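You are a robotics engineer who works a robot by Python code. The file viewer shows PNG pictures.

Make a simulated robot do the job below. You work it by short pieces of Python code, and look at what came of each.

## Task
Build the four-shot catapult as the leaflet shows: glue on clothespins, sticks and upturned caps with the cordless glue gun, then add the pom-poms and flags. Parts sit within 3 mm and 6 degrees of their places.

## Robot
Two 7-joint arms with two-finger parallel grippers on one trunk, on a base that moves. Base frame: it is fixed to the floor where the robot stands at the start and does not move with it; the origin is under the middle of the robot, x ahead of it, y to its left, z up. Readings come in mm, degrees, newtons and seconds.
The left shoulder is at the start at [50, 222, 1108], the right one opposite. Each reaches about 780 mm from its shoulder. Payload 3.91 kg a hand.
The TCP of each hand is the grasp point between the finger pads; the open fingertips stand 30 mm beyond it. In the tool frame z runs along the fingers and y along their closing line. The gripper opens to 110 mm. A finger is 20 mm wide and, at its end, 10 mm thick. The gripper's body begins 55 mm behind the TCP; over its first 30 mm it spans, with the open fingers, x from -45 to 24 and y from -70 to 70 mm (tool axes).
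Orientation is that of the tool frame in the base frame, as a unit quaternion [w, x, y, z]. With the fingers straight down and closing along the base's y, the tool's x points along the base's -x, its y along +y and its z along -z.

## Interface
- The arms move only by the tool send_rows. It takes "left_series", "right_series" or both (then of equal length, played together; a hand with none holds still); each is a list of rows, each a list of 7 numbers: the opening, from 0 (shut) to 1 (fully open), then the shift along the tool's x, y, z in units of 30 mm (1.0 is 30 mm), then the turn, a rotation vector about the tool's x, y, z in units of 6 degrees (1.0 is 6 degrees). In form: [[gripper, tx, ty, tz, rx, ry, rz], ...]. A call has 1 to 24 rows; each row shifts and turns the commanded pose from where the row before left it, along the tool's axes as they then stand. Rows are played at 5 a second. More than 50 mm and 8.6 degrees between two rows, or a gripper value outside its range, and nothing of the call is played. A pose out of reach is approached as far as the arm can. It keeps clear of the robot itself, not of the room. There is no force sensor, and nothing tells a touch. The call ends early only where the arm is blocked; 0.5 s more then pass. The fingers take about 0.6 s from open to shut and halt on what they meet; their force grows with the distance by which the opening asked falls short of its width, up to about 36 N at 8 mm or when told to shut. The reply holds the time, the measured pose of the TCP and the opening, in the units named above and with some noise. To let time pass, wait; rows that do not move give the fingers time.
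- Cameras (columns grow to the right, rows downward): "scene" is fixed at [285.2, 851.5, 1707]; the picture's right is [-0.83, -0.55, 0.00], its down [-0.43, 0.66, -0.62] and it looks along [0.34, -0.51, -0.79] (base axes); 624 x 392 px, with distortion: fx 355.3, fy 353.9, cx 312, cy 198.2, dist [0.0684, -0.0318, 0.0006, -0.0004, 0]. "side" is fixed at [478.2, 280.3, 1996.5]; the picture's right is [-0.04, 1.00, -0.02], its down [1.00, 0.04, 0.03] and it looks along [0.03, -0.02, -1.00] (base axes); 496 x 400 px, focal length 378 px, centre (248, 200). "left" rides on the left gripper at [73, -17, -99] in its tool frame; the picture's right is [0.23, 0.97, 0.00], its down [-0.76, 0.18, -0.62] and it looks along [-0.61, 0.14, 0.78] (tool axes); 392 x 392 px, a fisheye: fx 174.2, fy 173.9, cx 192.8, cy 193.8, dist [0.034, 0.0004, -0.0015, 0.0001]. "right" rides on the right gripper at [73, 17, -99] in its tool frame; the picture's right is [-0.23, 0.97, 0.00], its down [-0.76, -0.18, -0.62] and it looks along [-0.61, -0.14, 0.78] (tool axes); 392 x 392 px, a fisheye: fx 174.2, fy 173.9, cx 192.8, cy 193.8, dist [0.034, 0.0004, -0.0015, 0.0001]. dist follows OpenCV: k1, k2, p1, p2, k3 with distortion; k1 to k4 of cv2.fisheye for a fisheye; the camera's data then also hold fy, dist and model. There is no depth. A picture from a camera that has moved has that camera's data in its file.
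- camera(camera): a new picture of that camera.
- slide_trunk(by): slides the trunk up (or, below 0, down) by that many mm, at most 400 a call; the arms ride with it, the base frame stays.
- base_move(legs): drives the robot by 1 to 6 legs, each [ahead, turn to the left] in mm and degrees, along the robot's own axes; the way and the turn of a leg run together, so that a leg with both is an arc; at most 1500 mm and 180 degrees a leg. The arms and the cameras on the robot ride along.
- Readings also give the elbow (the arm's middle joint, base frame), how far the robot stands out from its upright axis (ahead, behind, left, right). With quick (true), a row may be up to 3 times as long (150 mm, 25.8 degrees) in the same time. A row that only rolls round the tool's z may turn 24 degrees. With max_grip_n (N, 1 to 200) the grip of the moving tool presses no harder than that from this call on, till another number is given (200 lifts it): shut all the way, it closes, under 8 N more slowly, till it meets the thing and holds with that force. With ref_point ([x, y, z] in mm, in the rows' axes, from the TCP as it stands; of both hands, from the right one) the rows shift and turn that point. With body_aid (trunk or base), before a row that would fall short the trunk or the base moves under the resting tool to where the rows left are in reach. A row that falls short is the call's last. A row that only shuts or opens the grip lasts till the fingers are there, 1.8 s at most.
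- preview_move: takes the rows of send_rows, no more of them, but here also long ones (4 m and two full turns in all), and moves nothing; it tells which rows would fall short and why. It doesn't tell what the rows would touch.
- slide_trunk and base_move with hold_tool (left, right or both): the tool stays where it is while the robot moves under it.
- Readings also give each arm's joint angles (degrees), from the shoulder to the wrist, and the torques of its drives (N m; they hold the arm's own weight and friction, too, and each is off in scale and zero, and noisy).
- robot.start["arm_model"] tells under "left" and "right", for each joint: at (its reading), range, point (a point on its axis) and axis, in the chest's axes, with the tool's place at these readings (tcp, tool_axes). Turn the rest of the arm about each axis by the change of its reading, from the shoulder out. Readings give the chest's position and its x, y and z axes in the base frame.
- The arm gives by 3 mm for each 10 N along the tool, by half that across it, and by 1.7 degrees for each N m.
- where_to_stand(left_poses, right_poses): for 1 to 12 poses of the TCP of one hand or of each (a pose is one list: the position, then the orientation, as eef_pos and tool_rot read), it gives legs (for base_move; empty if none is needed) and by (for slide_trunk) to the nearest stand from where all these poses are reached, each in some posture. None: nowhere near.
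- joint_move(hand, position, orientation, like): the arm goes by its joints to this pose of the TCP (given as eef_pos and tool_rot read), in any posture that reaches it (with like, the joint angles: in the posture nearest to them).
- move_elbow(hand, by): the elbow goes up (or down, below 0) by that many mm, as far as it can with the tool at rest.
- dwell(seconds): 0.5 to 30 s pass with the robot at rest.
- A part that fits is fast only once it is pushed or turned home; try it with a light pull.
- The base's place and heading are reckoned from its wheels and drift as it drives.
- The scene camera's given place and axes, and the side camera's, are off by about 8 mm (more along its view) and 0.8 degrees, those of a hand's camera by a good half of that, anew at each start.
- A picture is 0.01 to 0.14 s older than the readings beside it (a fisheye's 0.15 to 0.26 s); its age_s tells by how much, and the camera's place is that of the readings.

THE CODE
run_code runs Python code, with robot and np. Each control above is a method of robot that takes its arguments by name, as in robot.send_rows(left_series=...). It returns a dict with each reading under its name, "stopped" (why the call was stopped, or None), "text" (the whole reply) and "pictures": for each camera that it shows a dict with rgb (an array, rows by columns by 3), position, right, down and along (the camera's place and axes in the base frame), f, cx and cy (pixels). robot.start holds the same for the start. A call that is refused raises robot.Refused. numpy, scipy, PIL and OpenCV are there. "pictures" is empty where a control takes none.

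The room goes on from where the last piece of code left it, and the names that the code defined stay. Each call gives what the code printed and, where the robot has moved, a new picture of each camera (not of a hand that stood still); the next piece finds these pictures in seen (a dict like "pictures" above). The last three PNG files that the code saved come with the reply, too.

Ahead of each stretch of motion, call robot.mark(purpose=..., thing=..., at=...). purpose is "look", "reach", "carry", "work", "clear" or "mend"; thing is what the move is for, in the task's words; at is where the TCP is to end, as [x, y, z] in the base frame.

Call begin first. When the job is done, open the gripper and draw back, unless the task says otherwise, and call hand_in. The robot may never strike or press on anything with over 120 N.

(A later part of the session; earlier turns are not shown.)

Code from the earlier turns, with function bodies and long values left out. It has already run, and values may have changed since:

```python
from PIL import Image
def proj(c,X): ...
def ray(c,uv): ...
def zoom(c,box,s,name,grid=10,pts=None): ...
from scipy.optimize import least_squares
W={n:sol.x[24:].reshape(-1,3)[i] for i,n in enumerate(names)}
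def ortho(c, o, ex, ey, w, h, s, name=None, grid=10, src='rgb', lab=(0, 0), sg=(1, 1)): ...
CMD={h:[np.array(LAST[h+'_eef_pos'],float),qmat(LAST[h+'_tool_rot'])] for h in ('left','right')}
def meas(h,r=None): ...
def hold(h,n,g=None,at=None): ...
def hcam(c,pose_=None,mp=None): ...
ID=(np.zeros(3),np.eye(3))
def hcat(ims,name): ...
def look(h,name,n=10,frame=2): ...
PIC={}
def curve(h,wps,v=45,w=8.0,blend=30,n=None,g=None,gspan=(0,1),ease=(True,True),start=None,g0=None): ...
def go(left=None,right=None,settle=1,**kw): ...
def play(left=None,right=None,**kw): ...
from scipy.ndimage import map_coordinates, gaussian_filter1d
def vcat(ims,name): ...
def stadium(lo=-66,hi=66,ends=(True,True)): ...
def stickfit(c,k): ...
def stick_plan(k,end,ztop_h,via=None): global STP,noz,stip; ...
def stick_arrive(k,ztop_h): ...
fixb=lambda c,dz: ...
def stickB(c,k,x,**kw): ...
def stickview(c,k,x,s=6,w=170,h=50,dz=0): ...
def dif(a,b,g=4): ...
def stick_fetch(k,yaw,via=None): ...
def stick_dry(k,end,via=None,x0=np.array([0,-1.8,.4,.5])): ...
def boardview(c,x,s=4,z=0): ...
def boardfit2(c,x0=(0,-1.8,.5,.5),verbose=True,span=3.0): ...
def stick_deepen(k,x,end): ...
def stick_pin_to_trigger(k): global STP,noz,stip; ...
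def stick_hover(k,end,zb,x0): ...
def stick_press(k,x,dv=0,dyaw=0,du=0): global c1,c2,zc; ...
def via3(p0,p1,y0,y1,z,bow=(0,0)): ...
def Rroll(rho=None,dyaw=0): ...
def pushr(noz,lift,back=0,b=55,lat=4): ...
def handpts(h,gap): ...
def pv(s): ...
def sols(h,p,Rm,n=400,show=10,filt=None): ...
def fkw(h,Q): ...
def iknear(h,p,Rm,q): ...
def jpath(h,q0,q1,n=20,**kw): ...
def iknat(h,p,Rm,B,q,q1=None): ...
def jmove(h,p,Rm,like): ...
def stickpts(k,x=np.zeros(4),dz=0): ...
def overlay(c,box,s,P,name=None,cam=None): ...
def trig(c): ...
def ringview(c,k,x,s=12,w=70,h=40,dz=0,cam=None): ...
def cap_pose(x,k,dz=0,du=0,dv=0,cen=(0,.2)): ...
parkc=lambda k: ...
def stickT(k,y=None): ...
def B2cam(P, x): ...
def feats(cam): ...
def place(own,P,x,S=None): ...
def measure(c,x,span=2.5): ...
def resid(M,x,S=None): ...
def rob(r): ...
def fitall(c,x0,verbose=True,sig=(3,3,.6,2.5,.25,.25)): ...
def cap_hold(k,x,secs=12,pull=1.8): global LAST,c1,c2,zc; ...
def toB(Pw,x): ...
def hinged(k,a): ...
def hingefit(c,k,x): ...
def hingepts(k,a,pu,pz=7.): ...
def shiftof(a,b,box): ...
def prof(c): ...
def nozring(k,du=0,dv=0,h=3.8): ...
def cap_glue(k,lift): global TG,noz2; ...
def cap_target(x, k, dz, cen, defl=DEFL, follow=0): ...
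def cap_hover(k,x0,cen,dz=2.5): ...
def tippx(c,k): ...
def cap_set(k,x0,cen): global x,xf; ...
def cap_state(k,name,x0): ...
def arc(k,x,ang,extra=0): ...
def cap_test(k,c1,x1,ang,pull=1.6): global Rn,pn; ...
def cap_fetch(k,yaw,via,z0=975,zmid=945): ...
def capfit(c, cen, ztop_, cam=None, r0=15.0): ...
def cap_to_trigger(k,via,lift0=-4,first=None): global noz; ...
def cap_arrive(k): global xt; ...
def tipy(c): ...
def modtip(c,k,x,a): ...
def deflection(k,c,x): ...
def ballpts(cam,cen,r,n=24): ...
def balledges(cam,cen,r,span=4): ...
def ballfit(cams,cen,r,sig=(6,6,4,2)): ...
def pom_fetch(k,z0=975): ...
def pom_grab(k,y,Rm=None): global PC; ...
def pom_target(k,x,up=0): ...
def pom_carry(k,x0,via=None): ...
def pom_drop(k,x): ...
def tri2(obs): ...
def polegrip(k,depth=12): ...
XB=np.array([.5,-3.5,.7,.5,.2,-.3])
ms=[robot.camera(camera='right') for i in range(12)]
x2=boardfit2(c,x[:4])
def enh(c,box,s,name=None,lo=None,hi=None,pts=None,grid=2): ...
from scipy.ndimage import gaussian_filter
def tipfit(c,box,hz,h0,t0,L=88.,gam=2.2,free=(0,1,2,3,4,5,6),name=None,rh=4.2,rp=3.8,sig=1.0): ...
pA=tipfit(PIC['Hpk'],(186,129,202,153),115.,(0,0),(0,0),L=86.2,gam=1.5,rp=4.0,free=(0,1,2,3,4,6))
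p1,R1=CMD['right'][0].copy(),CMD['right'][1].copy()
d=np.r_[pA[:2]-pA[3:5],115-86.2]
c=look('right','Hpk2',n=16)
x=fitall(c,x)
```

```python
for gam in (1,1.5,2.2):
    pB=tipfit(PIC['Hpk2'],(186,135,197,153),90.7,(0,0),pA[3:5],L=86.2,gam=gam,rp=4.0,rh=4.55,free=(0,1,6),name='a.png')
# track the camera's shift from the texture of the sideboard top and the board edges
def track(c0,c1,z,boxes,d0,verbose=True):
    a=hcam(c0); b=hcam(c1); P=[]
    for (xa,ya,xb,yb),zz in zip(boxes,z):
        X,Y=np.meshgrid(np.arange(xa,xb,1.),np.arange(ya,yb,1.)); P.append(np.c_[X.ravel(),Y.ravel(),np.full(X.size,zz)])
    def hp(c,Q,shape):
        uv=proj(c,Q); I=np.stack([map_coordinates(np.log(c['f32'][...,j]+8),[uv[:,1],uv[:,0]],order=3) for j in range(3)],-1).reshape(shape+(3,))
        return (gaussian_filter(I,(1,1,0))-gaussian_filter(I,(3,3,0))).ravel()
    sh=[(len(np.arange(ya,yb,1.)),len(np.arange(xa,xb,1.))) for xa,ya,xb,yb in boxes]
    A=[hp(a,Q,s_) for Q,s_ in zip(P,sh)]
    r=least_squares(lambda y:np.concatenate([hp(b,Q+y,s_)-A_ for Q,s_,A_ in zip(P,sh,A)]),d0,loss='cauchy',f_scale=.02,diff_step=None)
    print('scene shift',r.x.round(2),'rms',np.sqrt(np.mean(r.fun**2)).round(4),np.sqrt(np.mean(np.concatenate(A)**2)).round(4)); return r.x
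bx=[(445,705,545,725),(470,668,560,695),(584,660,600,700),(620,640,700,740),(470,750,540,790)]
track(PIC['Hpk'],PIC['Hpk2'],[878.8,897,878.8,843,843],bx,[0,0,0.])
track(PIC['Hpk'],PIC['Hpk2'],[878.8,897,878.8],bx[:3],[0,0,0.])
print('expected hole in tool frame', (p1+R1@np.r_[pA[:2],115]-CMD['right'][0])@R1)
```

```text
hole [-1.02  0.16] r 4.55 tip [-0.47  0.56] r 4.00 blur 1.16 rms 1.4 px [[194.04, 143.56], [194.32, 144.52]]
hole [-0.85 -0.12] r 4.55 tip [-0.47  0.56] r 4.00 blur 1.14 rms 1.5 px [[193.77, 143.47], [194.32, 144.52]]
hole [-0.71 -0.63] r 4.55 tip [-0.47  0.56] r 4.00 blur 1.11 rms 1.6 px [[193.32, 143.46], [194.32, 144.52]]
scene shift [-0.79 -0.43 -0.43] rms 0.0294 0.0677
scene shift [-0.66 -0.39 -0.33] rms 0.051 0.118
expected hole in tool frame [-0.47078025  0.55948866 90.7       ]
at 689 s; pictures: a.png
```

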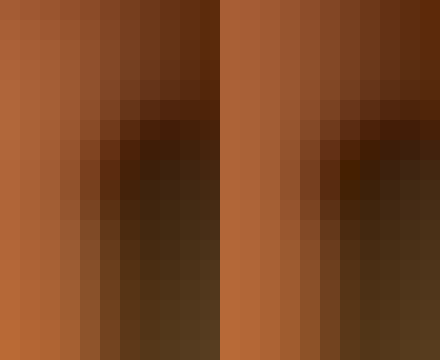

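```python
p2=CMD['right'][0].copy()
s=[(p2+R1@np.array(a),R1,0) for a in [(0.1,-.55,2.0),(0.1,-.55,3.6),(-.4,-.55,4.9),(-.8,-.55,6.4),(-.6,-.55,8.2),(-.45,-.55,10)]]
go(right=s,settle=2)
c=look('right','Hpk3',n=16)
track(PIC['Hpk'],c,[878.8,897,878.8],bx[:3],[0,0,0.]); track(PIC['Hpk'],c,[843,843],bx[3:],[0,0,0.])
hcat([enh(PIC['Hpk2'],(176,126,212,216),10,grid=5),enh(c,(176,126,212,216),10,grid=5)],'a.png')
```

```text
t=690.9
 right p=[570.5 692.7 957.6] err=[-1.2  0.9 -1.9] rot=[-0.1  0.1 -0.2] gap=6.9 q=[ 87   8 -87  47 -94  90  -5]
  tq [21.7 -0.2  4.8  1.4]
scene shift [-0.32 -1.1  -1.04] rms 0.0621 0.118
scene shift [-0.57 -1.37 -1.01] rms 0.0074 0.014
at 691 s; pictures: scene, right, side, a.png
```

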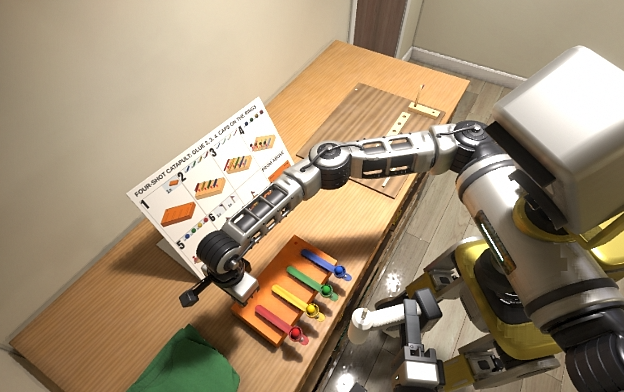

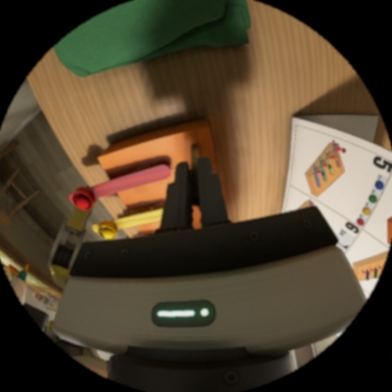

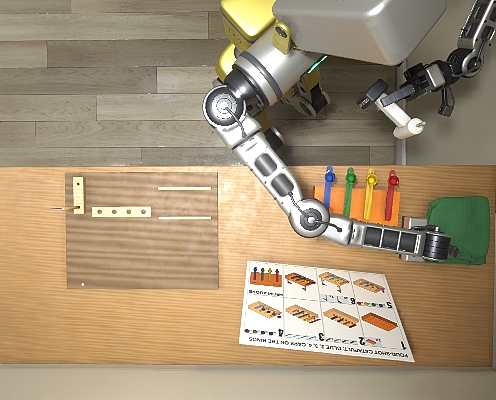

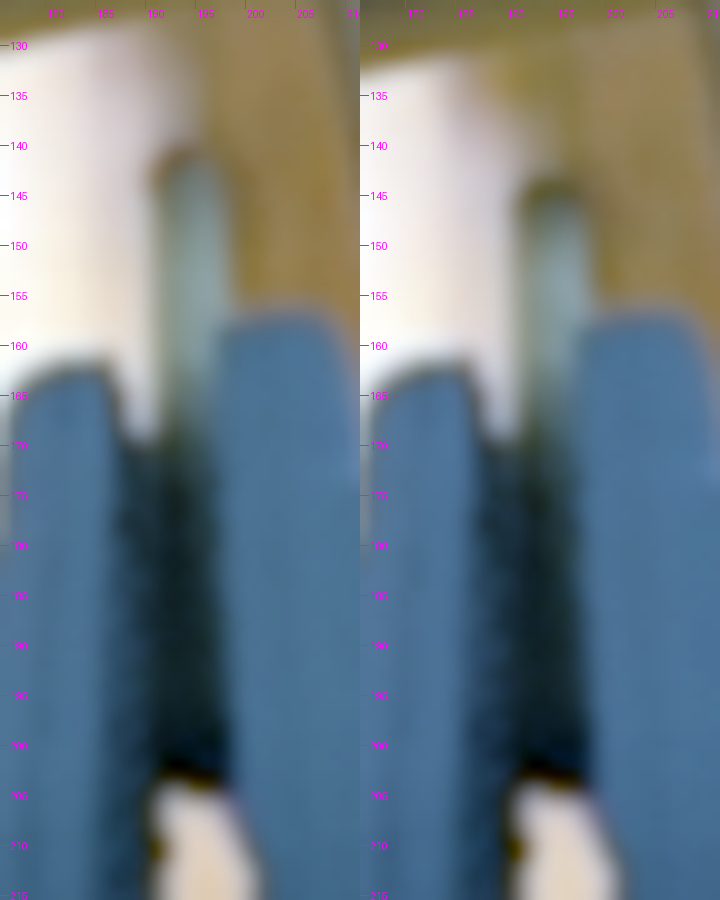

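```python
robot.mark(purpose='work',thing='pink flag',at=[571.7,691.8,945])
p3=CMD['right'][0].copy()
go(right=curve('right',[(p3+[0,-.2,-14],R1)],v=4,ease=False),settle=2)
c=look('right','Hpk4',n=12)
track(PIC['Hpk'],c,[878.8,897,878.8],bx[:3],[0,0,-2.]); track(PIC['Hpk'],c,[843,843],bx[3:],[0,0,-2.])
hcat([enh(PIC['Hpk3'],(176,126,212,216),10,grid=5),enh(c,(176,126,212,216),10,grid=5)],'a.png')
```

```text
t=692.2
 right p=[570.9 692.6 947.2] err=[-0.8  1.   1.7] rot=[-0.1 -0.1 -0.2] gap=6.9 q=[ 86   8 -87  46 -95  88  -5]
  tq [19.1 -0.6  3.7  1. ]
scene shift [-0.69 -1.42 -3.67] rms 0.0766 0.118
scene shift [-0.54 -2.06 -3.48] rms 0.0087 0.014
at 692 s; pictures: scene, right, side, a.png
```

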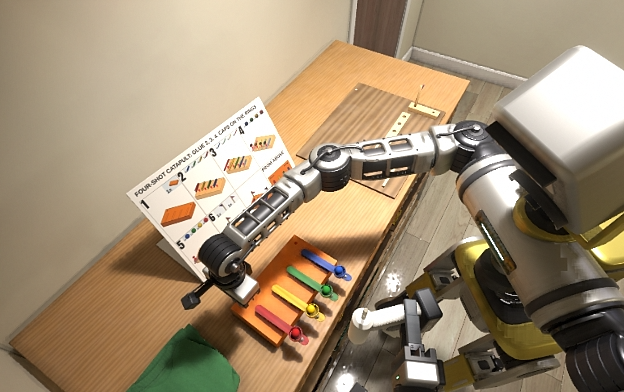

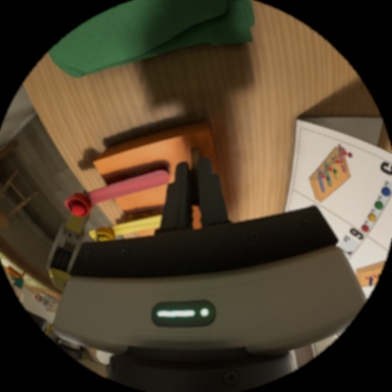

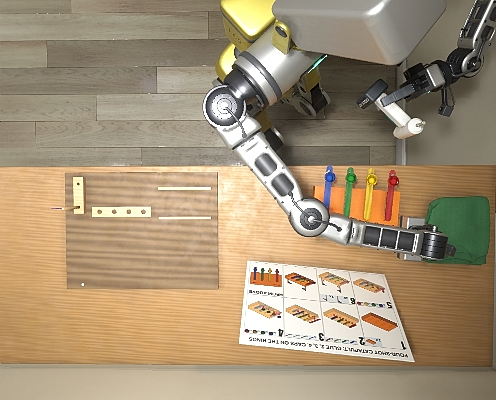

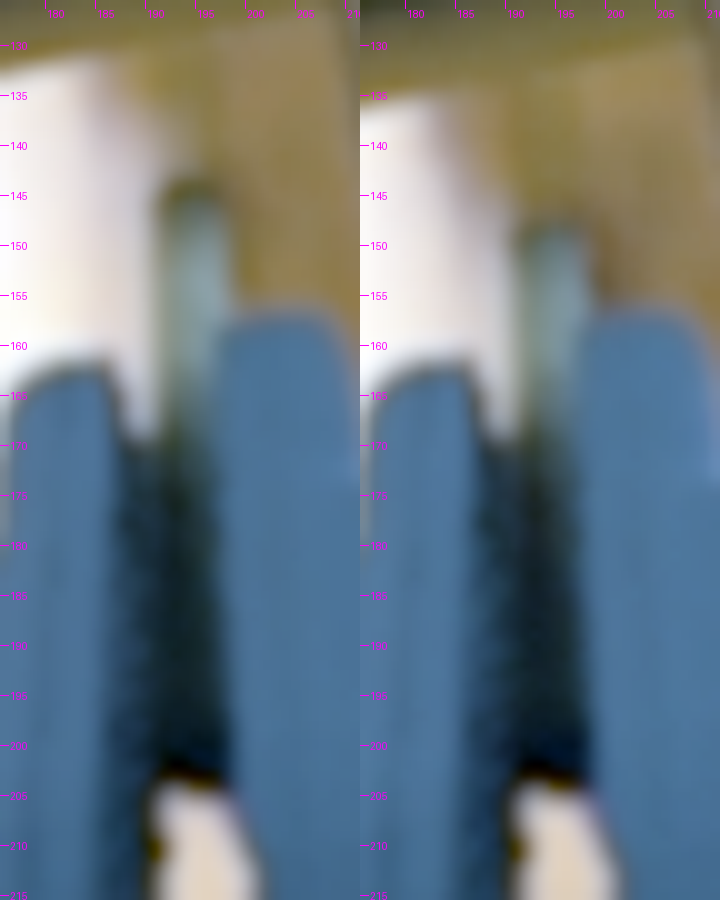

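```python
p4=CMD['right'][0].copy()
go(right=curve('right',[(p4+[0,0,-7],R1)],v=3.5,ease=False),settle=2)
c=look('right','Hpk5',n=12)
track(PIC['Hpk4'],c,[878.8,897,878.8],bx[:3],[0,0,-5.]); track(PIC['Hpk4'],c,[843,843],bx[3:],[0,0,-5.])
hcat([enh(PIC['Hpk4'],(176,126,212,216),10,grid=5),enh(c,(176,126,212,216),10,grid=5)],'a.png')
```

```text
t=693.1
 right p=[570.8 692.7 947.1] err=[-0.9  1.1  8.6] rot=[ 0.1 -0.2 -0.2] gap=6.9 q=[ 86   8 -87  46 -95  88  -5]
  tq [11.4 -0.7  1.3  0.5]
scene shift [-0.05 -0.13 -6.95] rms 0.0153 0.1388
scene shift [-0.1  -0.14 -6.98] rms 0.002 0.0184
at 693 s; pictures: scene, side, a.png
```

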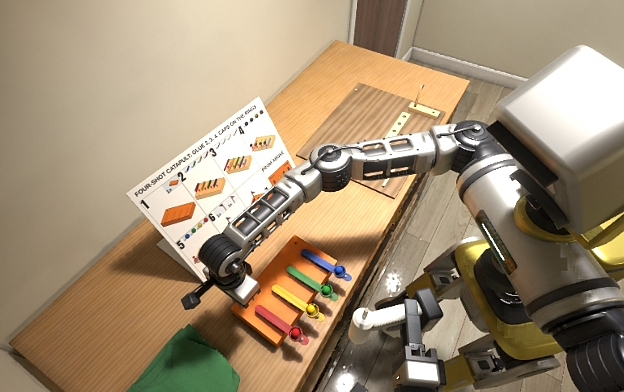

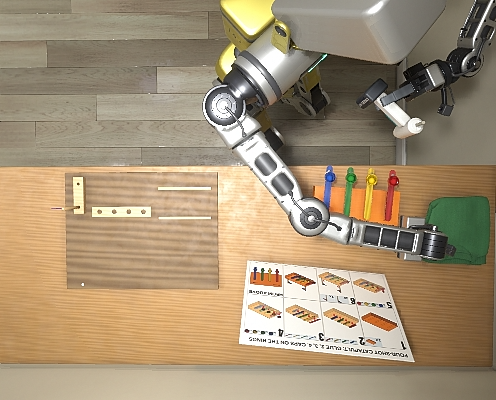

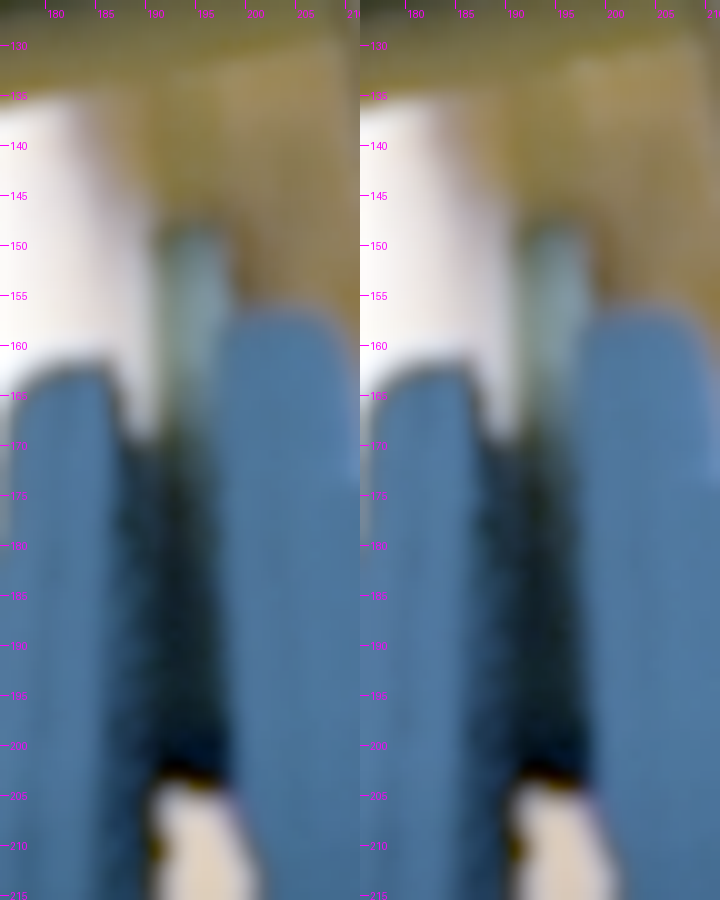

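```python
p5=CMD['right'][0].copy(); pp=p5.copy(); pp[2]=953.3
go(right=curve('right',[(pp,R1)],v=5,ease=False),settle=2)
c=look('right','Hpk6',n=12); dz=pp[2]-p5[2]
print(dz); track(PIC['Hpk5'],c,[878.8,897,878.8],bx[:3],[0,0,dz-2]); track(PIC['Hpk5'],c,[843,843],bx[3:],[0,0,dz-2])
hcat([enh(PIC['Hpk5'],(176,126,212,216),10,grid=5),enh(c,(176,126,212,216),10,grid=5)],'a.png')
```

```text
t=694.2
 right p=[570.4 692.2 952.3] err=[-1.3  0.6 -1. ] rot=[ 0.   0.  -0.2] gap=6.9 q=[ 86   8 -87  47 -94  89  -5]
  tq [22.2  0.2  5.2  1. ]
14.76282995780764
scene shift [0.06 0.55 9.6 ] rms 0.044 0.1428
scene shift [0.07 1.4  9.51] rms 0.0047 0.0185
at 694 s; pictures: scene, right, side, a.png
```

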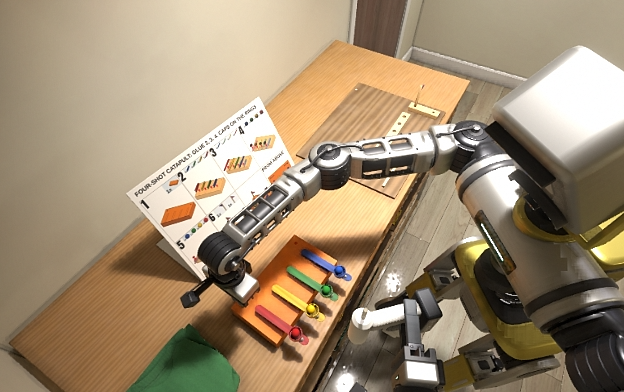

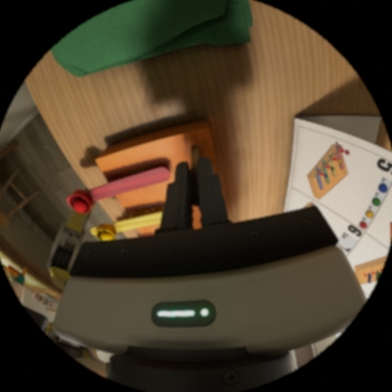

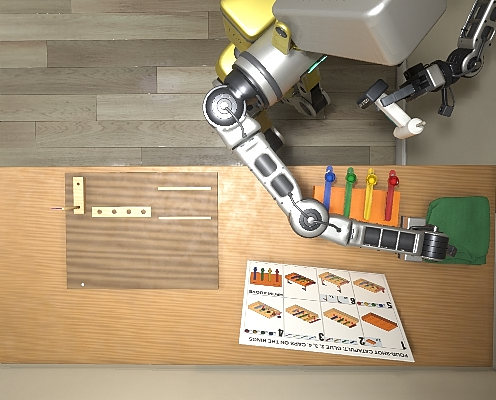

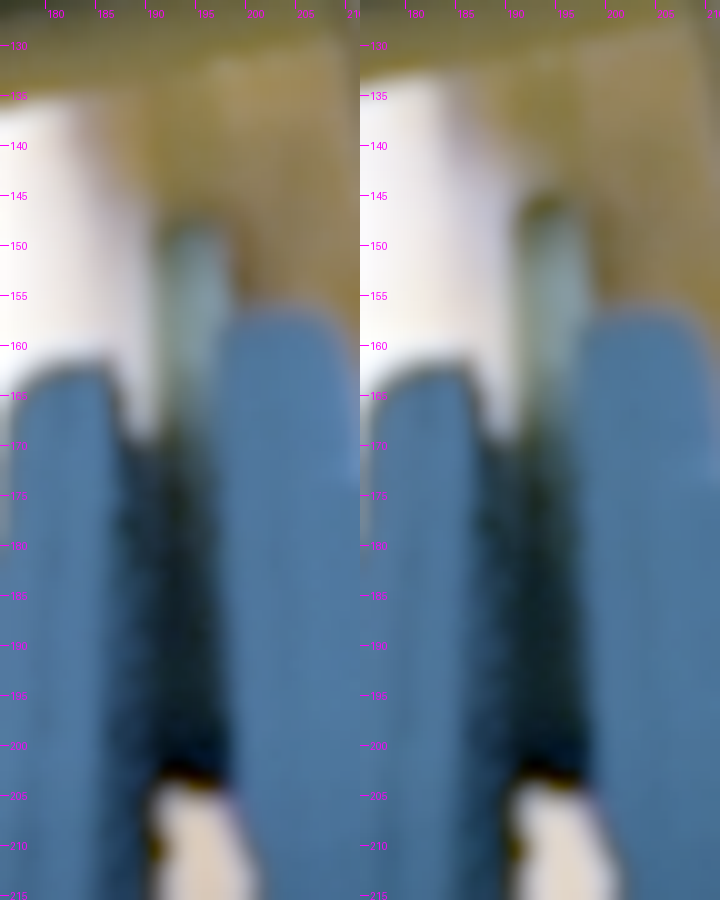

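```python
lf=np.array([W['lf%d'%i] for i in range(4)]); ex=(lf[1]-lf[0]); Lw=np.linalg.norm(ex); ex/=Lw; ey=lf[3]-lf[0]; Lh=np.linalg.norm(ey); ey/=Lh; print(Lw,Lh)
cen=lf[0]+ex*Lw*.5+ey*Lh*.78
best=[]
for n,c in PIC.items():
    if not isinstance(c,dict) or c.get('cam') not in ('right','left') or 'cmd' not in c or c.get('frame')!=2: continue
    try: cc=hcam(c)
    except Exception: continue
    v=cen-cc['position']; d=np.linalg.norm(v); uv=proj(cc,cen[None])[0]; nrm=np.cross(ex,ey)
    if np.hypot(uv[0]-193,uv[1]-194)<175 and (uv[1]<215 or uv[0]>345 or uv[0]<45): best.append((round(d/np.sqrt(abs(nrm@v)/d)),n,uv.round().tolist()))
print(sorted(best)[:20])
cs=PIC['s208']
ortho(cs,lf[0]+ex*Lw*.22+ey*Lh*.5,ex,ey,Lw*.8,Lh*.5,4.2,'a.png',grid=0,src='f32')
ortho(PIC['d208'],lf[0]+ex*Lw*.22+ey*Lh*.5,ex,ey,Lw*.8,Lh*.5,4.2,'b.png',grid=0,src='f32')
```

```text
420.2554974125229 303.6860694112672
[(308, 'S3b', [34.0, 139.0]), (588, 'R4', [127.0, 176.0]), (707, 'L11', [241.0, 116.0])]
at 694 s; pictures: a.png, b.png
```

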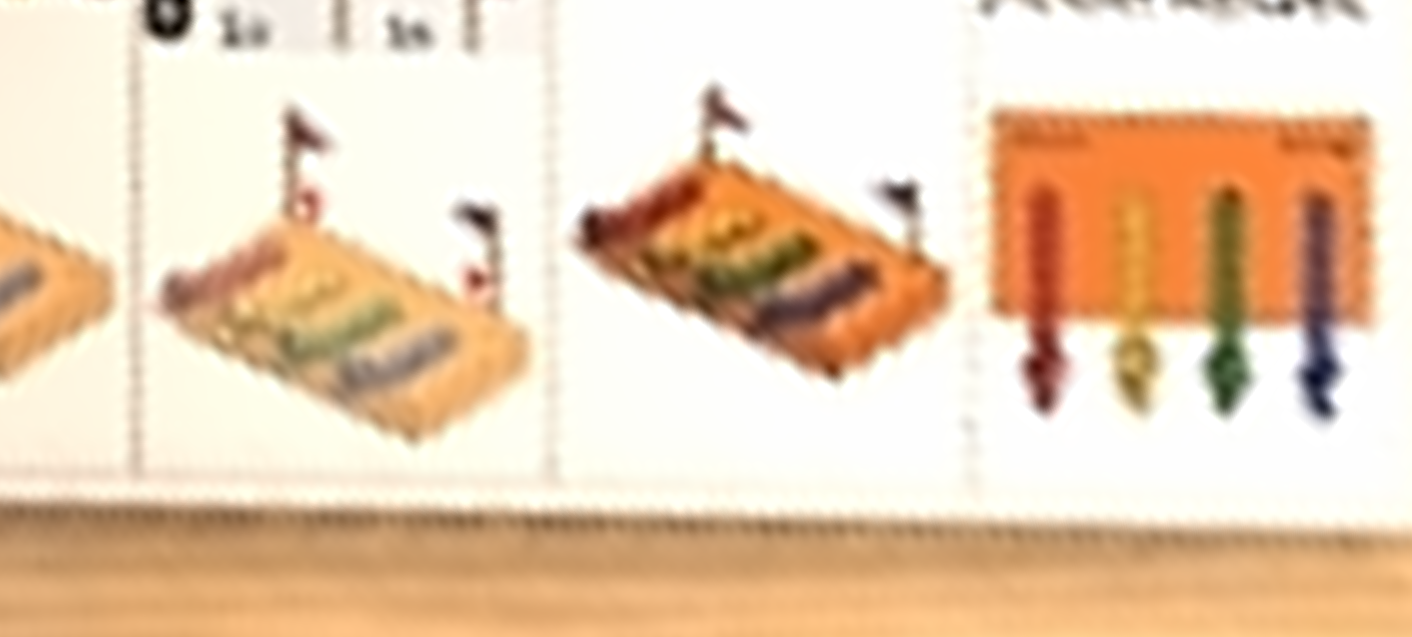

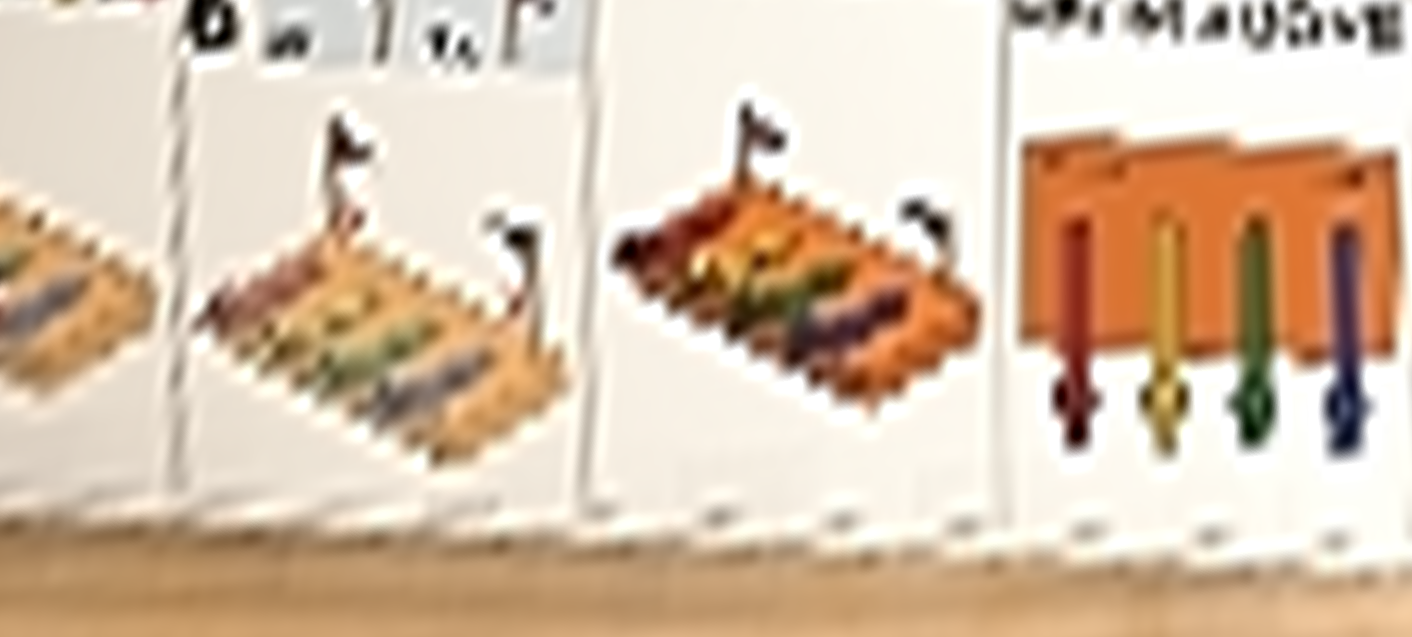

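```python
best=[]
for f in (.38,.62):
  cen=lf[0]+ex*Lw*f+ey*Lh*.76
  for n,c in PIC.items():
    if not isinstance(c,dict) or c.get('cam') not in ('right','left'): continue
    try: cc=hcam(c) if 'cmd' in c else c
    except Exception: continue
    v=cen-cc['position']; d=np.linalg.norm(v); uv=proj(cc,cen[None])[0]; nrm=np.cross(ex,ey)
    if np.hypot(uv[0]-193,uv[1]-194)<195 and 0<uv[0]<391 and uv[1]<260: best.append((round(d/np.sqrt(abs(nrm@v)/d)),f,n,uv.round().tolist()))
print(sorted(best)[:20])
ims=[ortho(hcam(PIC[n]),lf[0]+ex*Lw*.22+ey*Lh*.45,ex,ey,Lw*.8,Lh*.55,4.,None,grid=0,src='f32') for n in ('S3b','R4')]
vcat(ims,'a.png')
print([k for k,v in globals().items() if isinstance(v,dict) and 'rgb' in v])
```

```text
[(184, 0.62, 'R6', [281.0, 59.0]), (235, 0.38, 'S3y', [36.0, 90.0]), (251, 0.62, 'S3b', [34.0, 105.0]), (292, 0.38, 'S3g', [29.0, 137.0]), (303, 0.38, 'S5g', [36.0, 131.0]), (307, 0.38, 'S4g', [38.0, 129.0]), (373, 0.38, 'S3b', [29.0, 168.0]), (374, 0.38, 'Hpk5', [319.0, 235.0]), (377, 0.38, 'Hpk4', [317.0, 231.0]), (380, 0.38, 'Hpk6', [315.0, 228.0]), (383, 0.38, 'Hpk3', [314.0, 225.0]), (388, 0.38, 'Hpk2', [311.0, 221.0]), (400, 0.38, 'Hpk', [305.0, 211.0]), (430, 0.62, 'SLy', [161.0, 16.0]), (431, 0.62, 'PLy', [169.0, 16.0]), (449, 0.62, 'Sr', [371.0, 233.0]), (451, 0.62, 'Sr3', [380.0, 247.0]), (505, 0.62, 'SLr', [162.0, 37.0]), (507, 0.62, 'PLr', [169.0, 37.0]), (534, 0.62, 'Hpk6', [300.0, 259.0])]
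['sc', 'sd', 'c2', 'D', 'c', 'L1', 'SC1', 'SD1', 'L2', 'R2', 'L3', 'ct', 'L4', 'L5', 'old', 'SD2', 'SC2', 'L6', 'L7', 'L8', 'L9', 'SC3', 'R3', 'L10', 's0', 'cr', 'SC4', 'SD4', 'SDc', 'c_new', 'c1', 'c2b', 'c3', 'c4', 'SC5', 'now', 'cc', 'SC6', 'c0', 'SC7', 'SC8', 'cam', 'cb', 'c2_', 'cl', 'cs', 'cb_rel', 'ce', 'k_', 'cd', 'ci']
at 694 s; pictures: a.png
```

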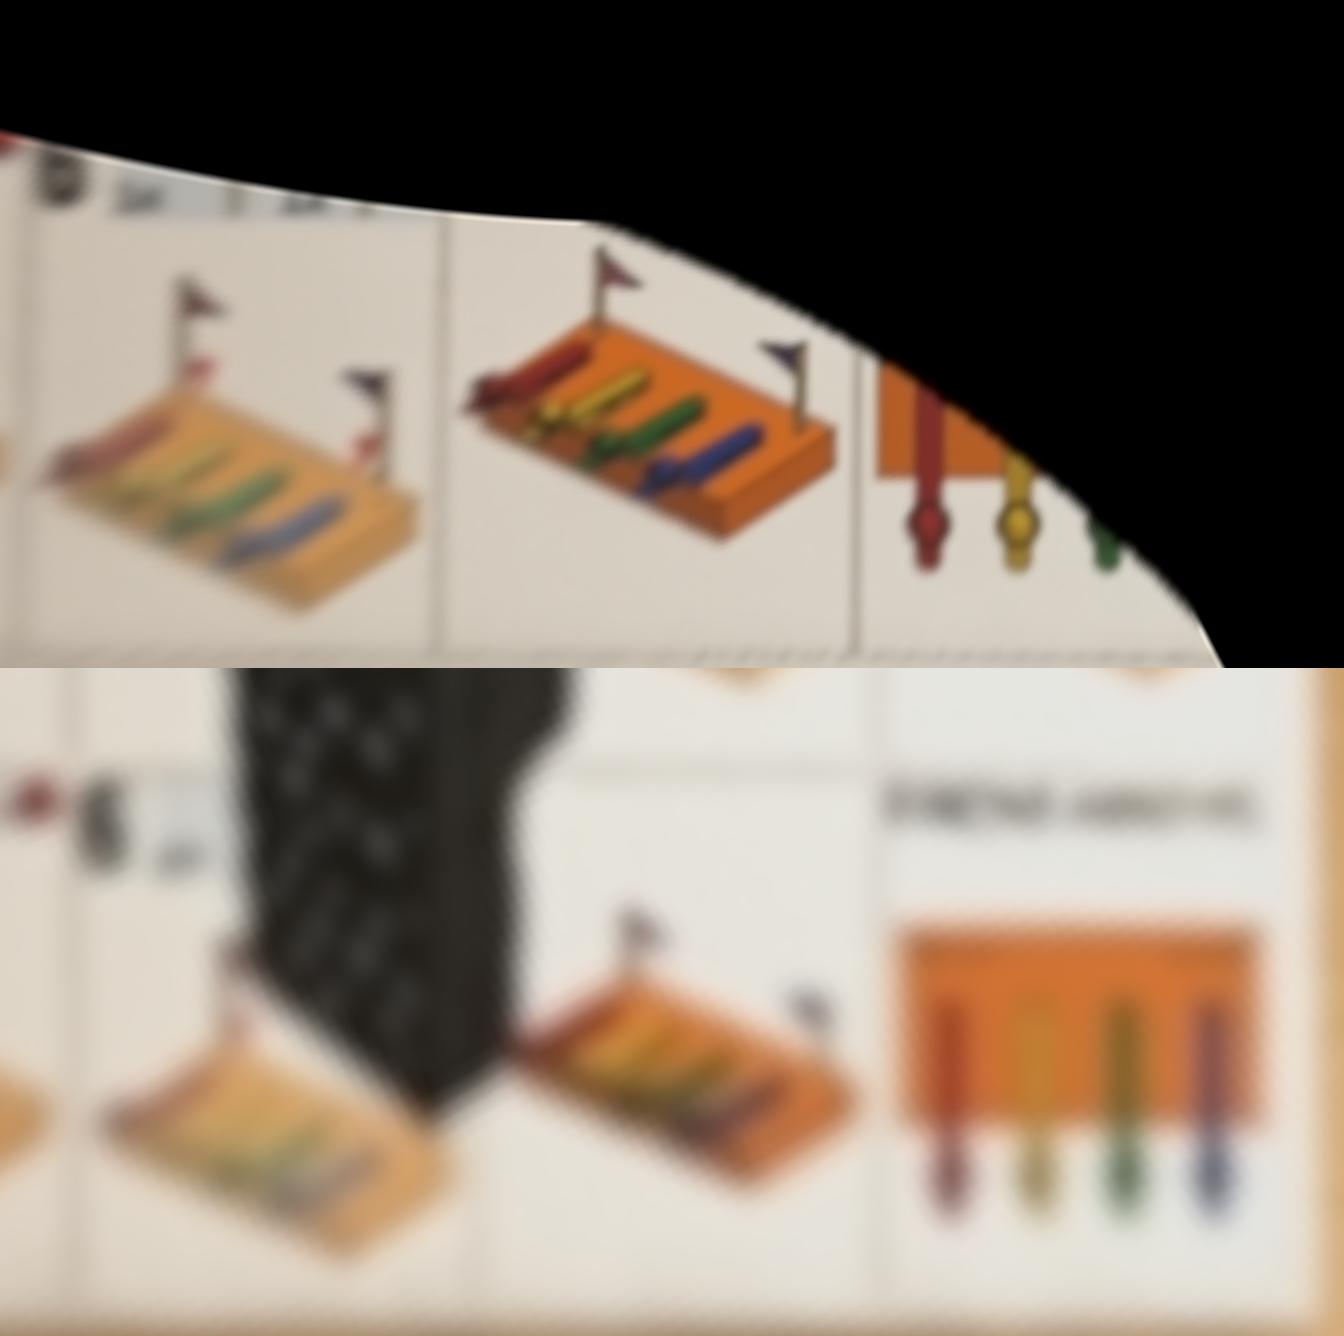

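```python
a=ortho(hcam(PIC['S3b']),lf[0]+ex*(Lw*.22+108)+ey*(Lh*.45+55),ex,ey,108,88,12,'a.png',grid=5,src='f32')
c=PIC['R6']; print(c.get('frame'),c['cmd'][0])
b=ortho(hcam(c),lf[0]+ex*(Lw*.22+0)+ey*(Lh*.45+10),ex,ey,330,150,4.5,'b.png',grid=10,src='f32')
b=ortho(hcam(PIC['S3y']),lf[0]+ex*(Lw*.22-100)+ey*(Lh*.45+10),ex,ey,330,150,4.5,'c.png',grid=10,src='f32')
```

```text
2 [ 724.80267975  342.44150792 1002.45489184]
at 694 s; pictures: a.png, b.png, c.png
```

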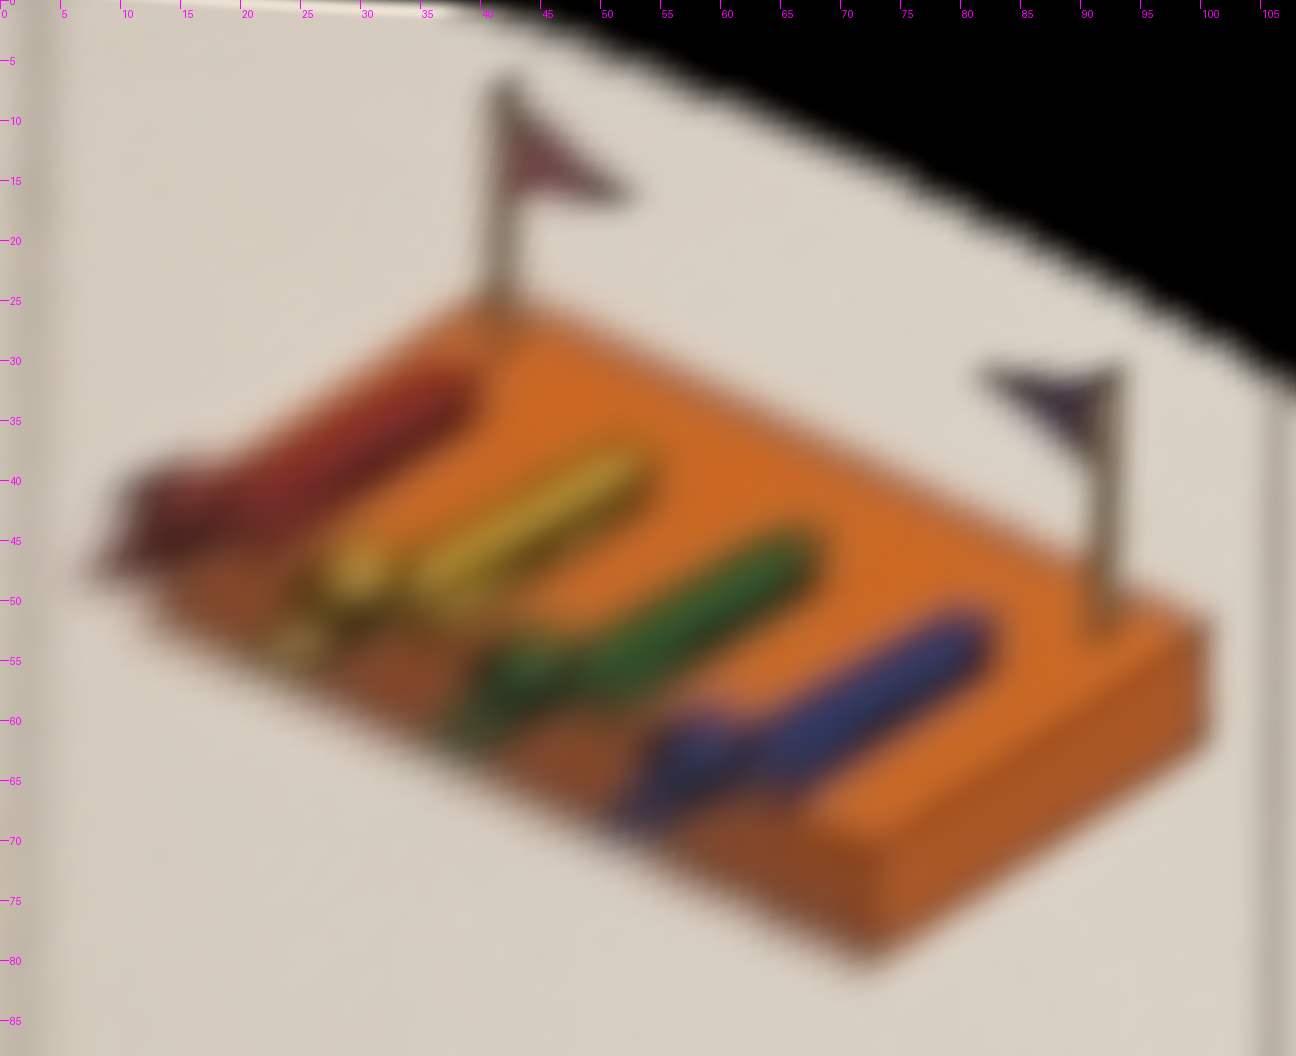

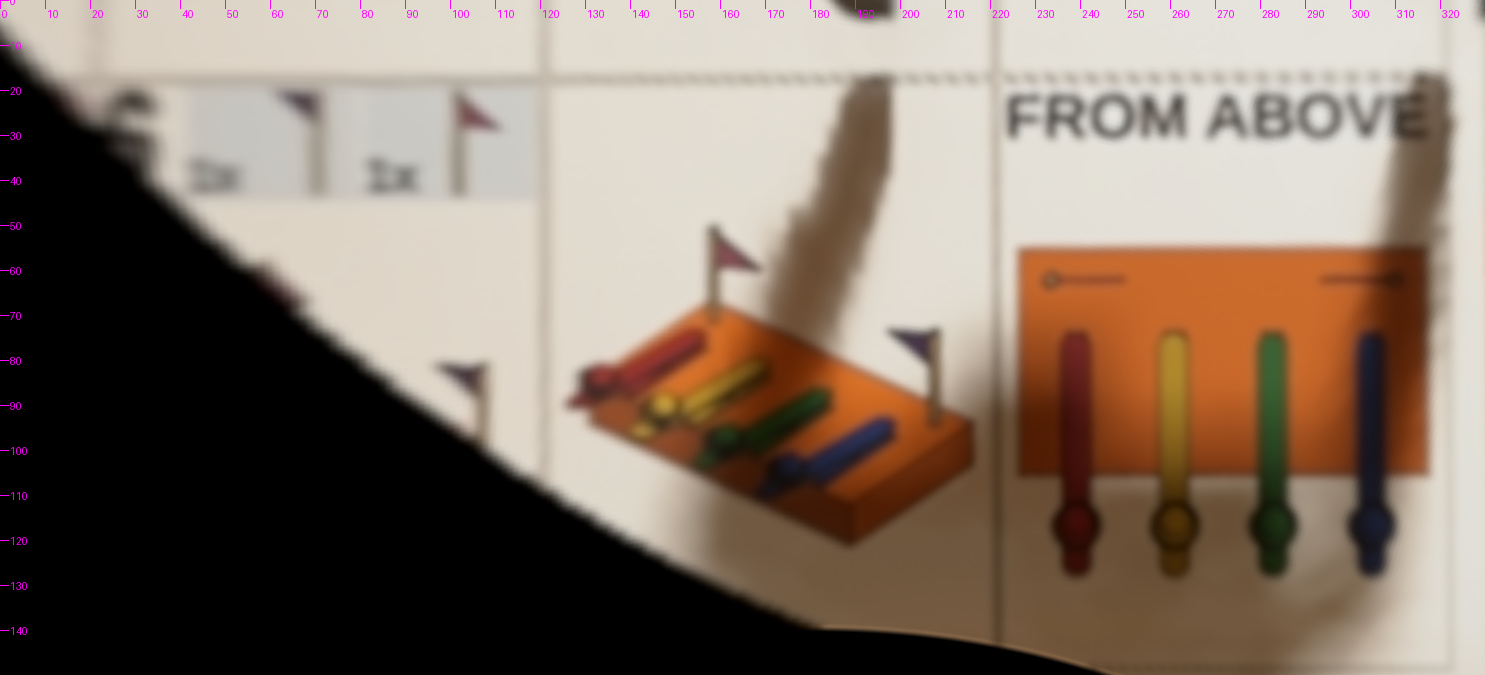

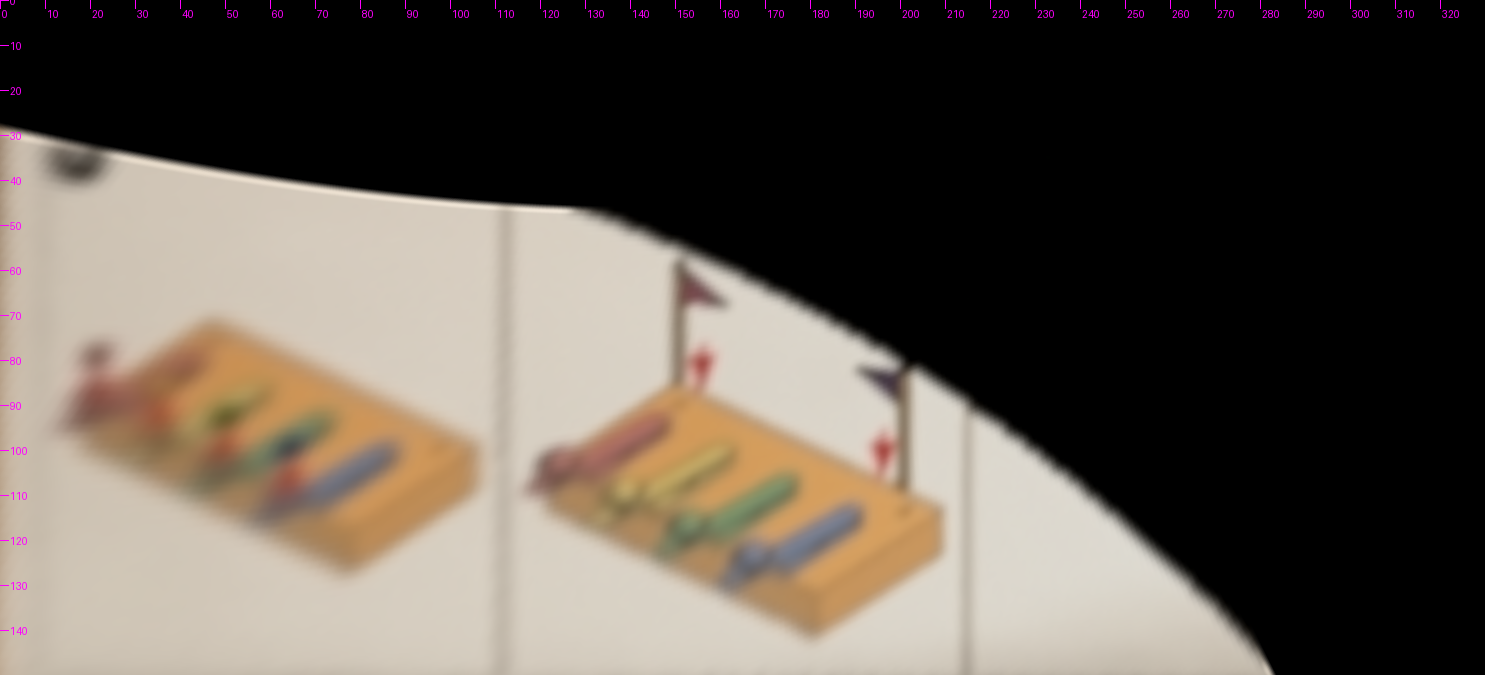

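```python
robot.mark(purpose='work',thing='pink flag',at=[571.7,691.6,947])
xy=p3[:2]+[0,-.2]
s=curve('right',[(np.r_[xy,966.5],R1)],v=7,ease=False)+curve('right',[(np.r_[xy,959],R1)],v=2.6,ease=False,start=(np.r_[xy,966.5],R1))
go(right=s,settle=2,max_grip_n=200)
c=look('right','Hpk7',n=8)
hcat([enh(PIC['Hpk3'],(176,126,212,216),10,grid=5),enh(c,(176,126,212,216),10,grid=5)],'a.png')
e=meas('right')[0][2]-CMD['right'][0][2]
if e<0:
    go(right=curve('right',[(np.r_[xy,947],R1),(np.r_[xy,932],R1)],v=[5,4],ease=False),settle=3)
    c=look('right','Hpk8',n=12)
    track(PIC['Hpk5'],c,[878.8,897,878.8],bx[:3],[0,0,-6.])
    hcat([enh(PIC['Hpk5'],(176,126,212,216),10,grid=5),enh(c,(176,126,212,216),10,grid=5)],'b.png')
```

```text
t=695.7
 right p=[569.8 692.8 959. ] err=[-1.9  1.2  0. ] rot=[ 0.   0.  -0.2] gap=6.9 q=[ 87   8 -87  47 -94  90  -5]
  tq [22.   0.1  4.7  1.2]
at 696 s; pictures: scene, right, side, a.png
```

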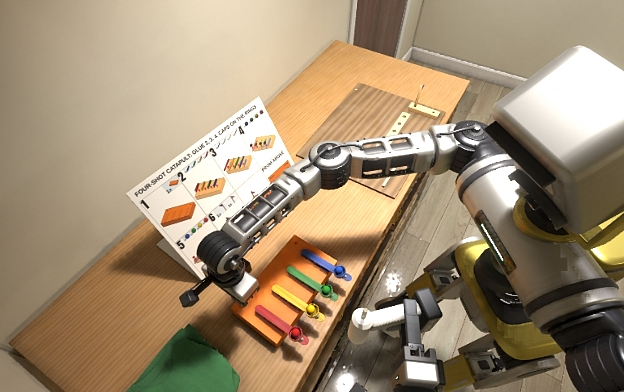

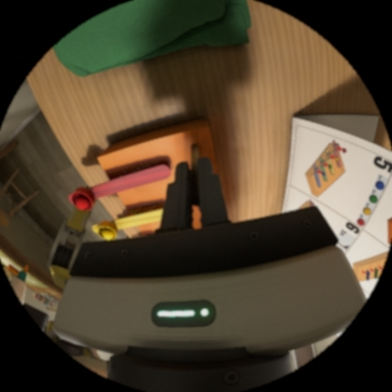

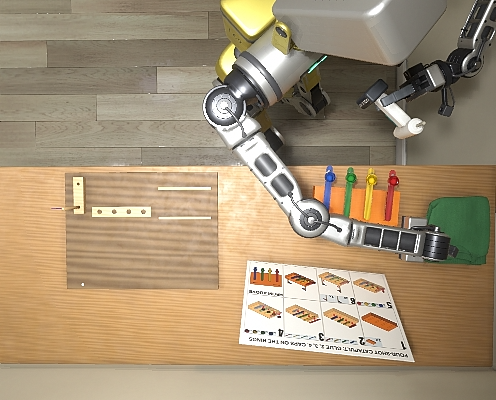

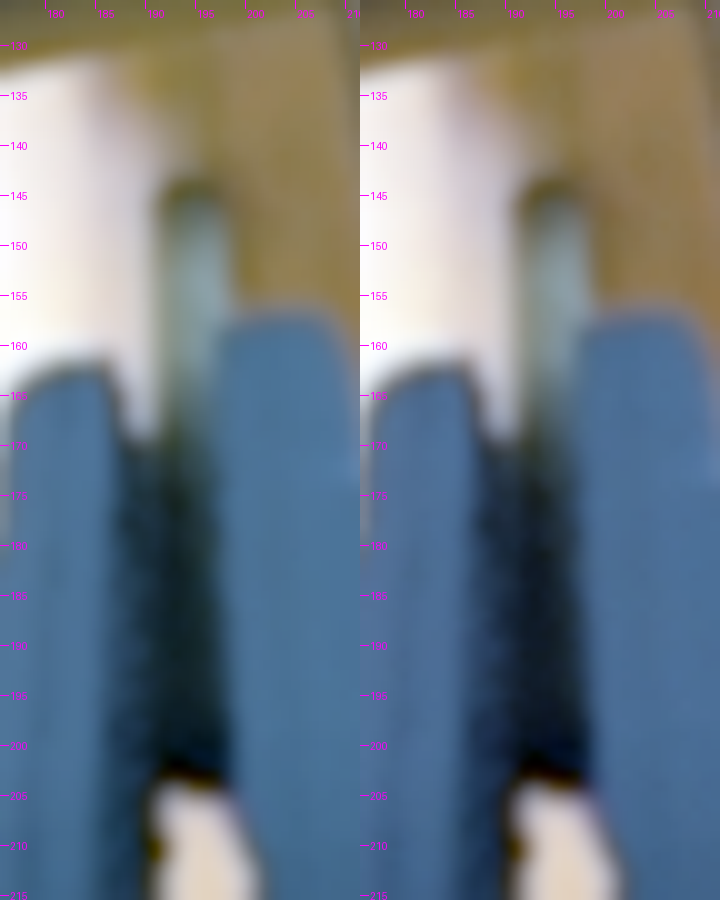

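```python
go(right=curve('right',[(np.r_[xy,947],R1),(np.r_[xy,932.5],R1)],v=[5,4],ease=False),settle=3)
c=look('right','Hpk8',n=12)
track(PIC['Hpk5'],c,[878.8,897,878.8],bx[:3],[0,0,-6.]); print(CMD['right'][0]-p5)
hcat([enh(PIC['Hpk5'],(176,126,212,216),10,grid=5),enh(c,(176,126,212,216),10,grid=5)],'b.png')
```

```text
t=697.8
 right p=[569.  692.8 945.1] err=[-2.7  1.2 12.6] rot=[ 0.2 -0.4 -0.2] gap=6.9 q=[ 85   8 -88  46 -95  88  -5]
  tq [ 4.5  0.3 -0.7  0.8]
scene shift [-0.33 -1.62 -4.83] rms 0.0329 0.1428
[ 0.          0.         -6.03717004]
at 698 s; pictures: scene, right, side, b.png
```

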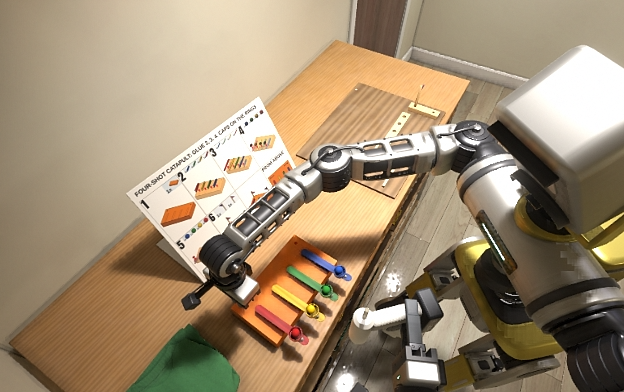

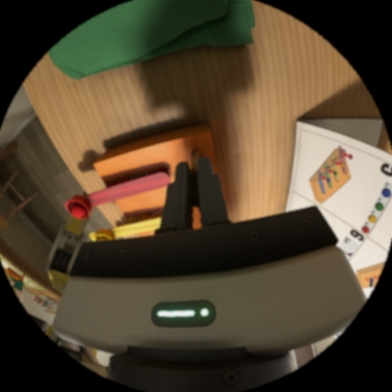

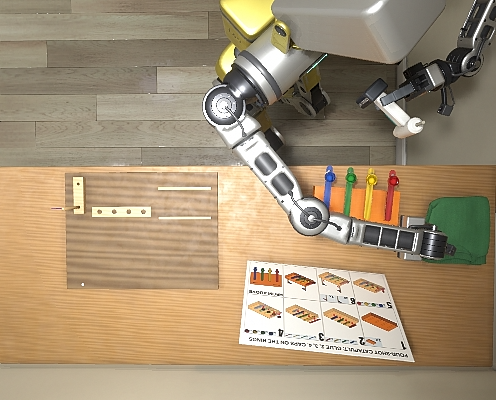

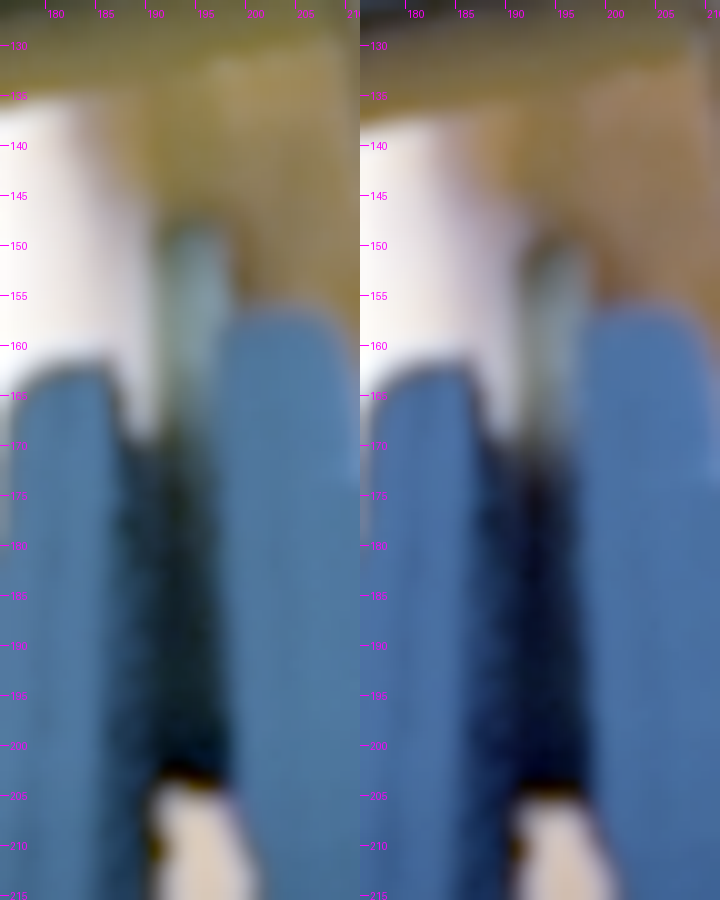

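```python
robot.mark(purpose='clear',thing='pink flag',at=[572,692,1000])
go(right=curve('right',[(np.r_[xy,946],R1)],v=5,ease=False),settle=1)
c=look('right','Hpk9',n=8)
play(right=hold('right',1,26/110)+hold('right',1,26/110))
c=look('right','Hpk10',n=12)
hcat([enh(PIC['Hpk9'],(170,126,220,236),8,grid=5),enh(c,(170,126,220,236),8,grid=5)],'a.png')
```

```text
t=698.7
 right p=[569.3 692.4 945.3] err=[-2.4  0.8 -0.7] rot=[ 0.2 -0.1 -0.2] gap=6.9 q=[ 86   8 -87  47 -95  88  -5]
  tq [21.7  1.2  4.4  1.7]
t=699.5
 right p=[569.9 692.6 945. ] err=[-1.8  1.  -1. ] rot=[-0.1  0.2 -0.2] gap=25.9 q=[ 85   8 -87  46 -94  88  -5]
  tq [22.6 -0.2  4.6  0.7]
at 700 s; pictures: scene, right, side, a.png
```

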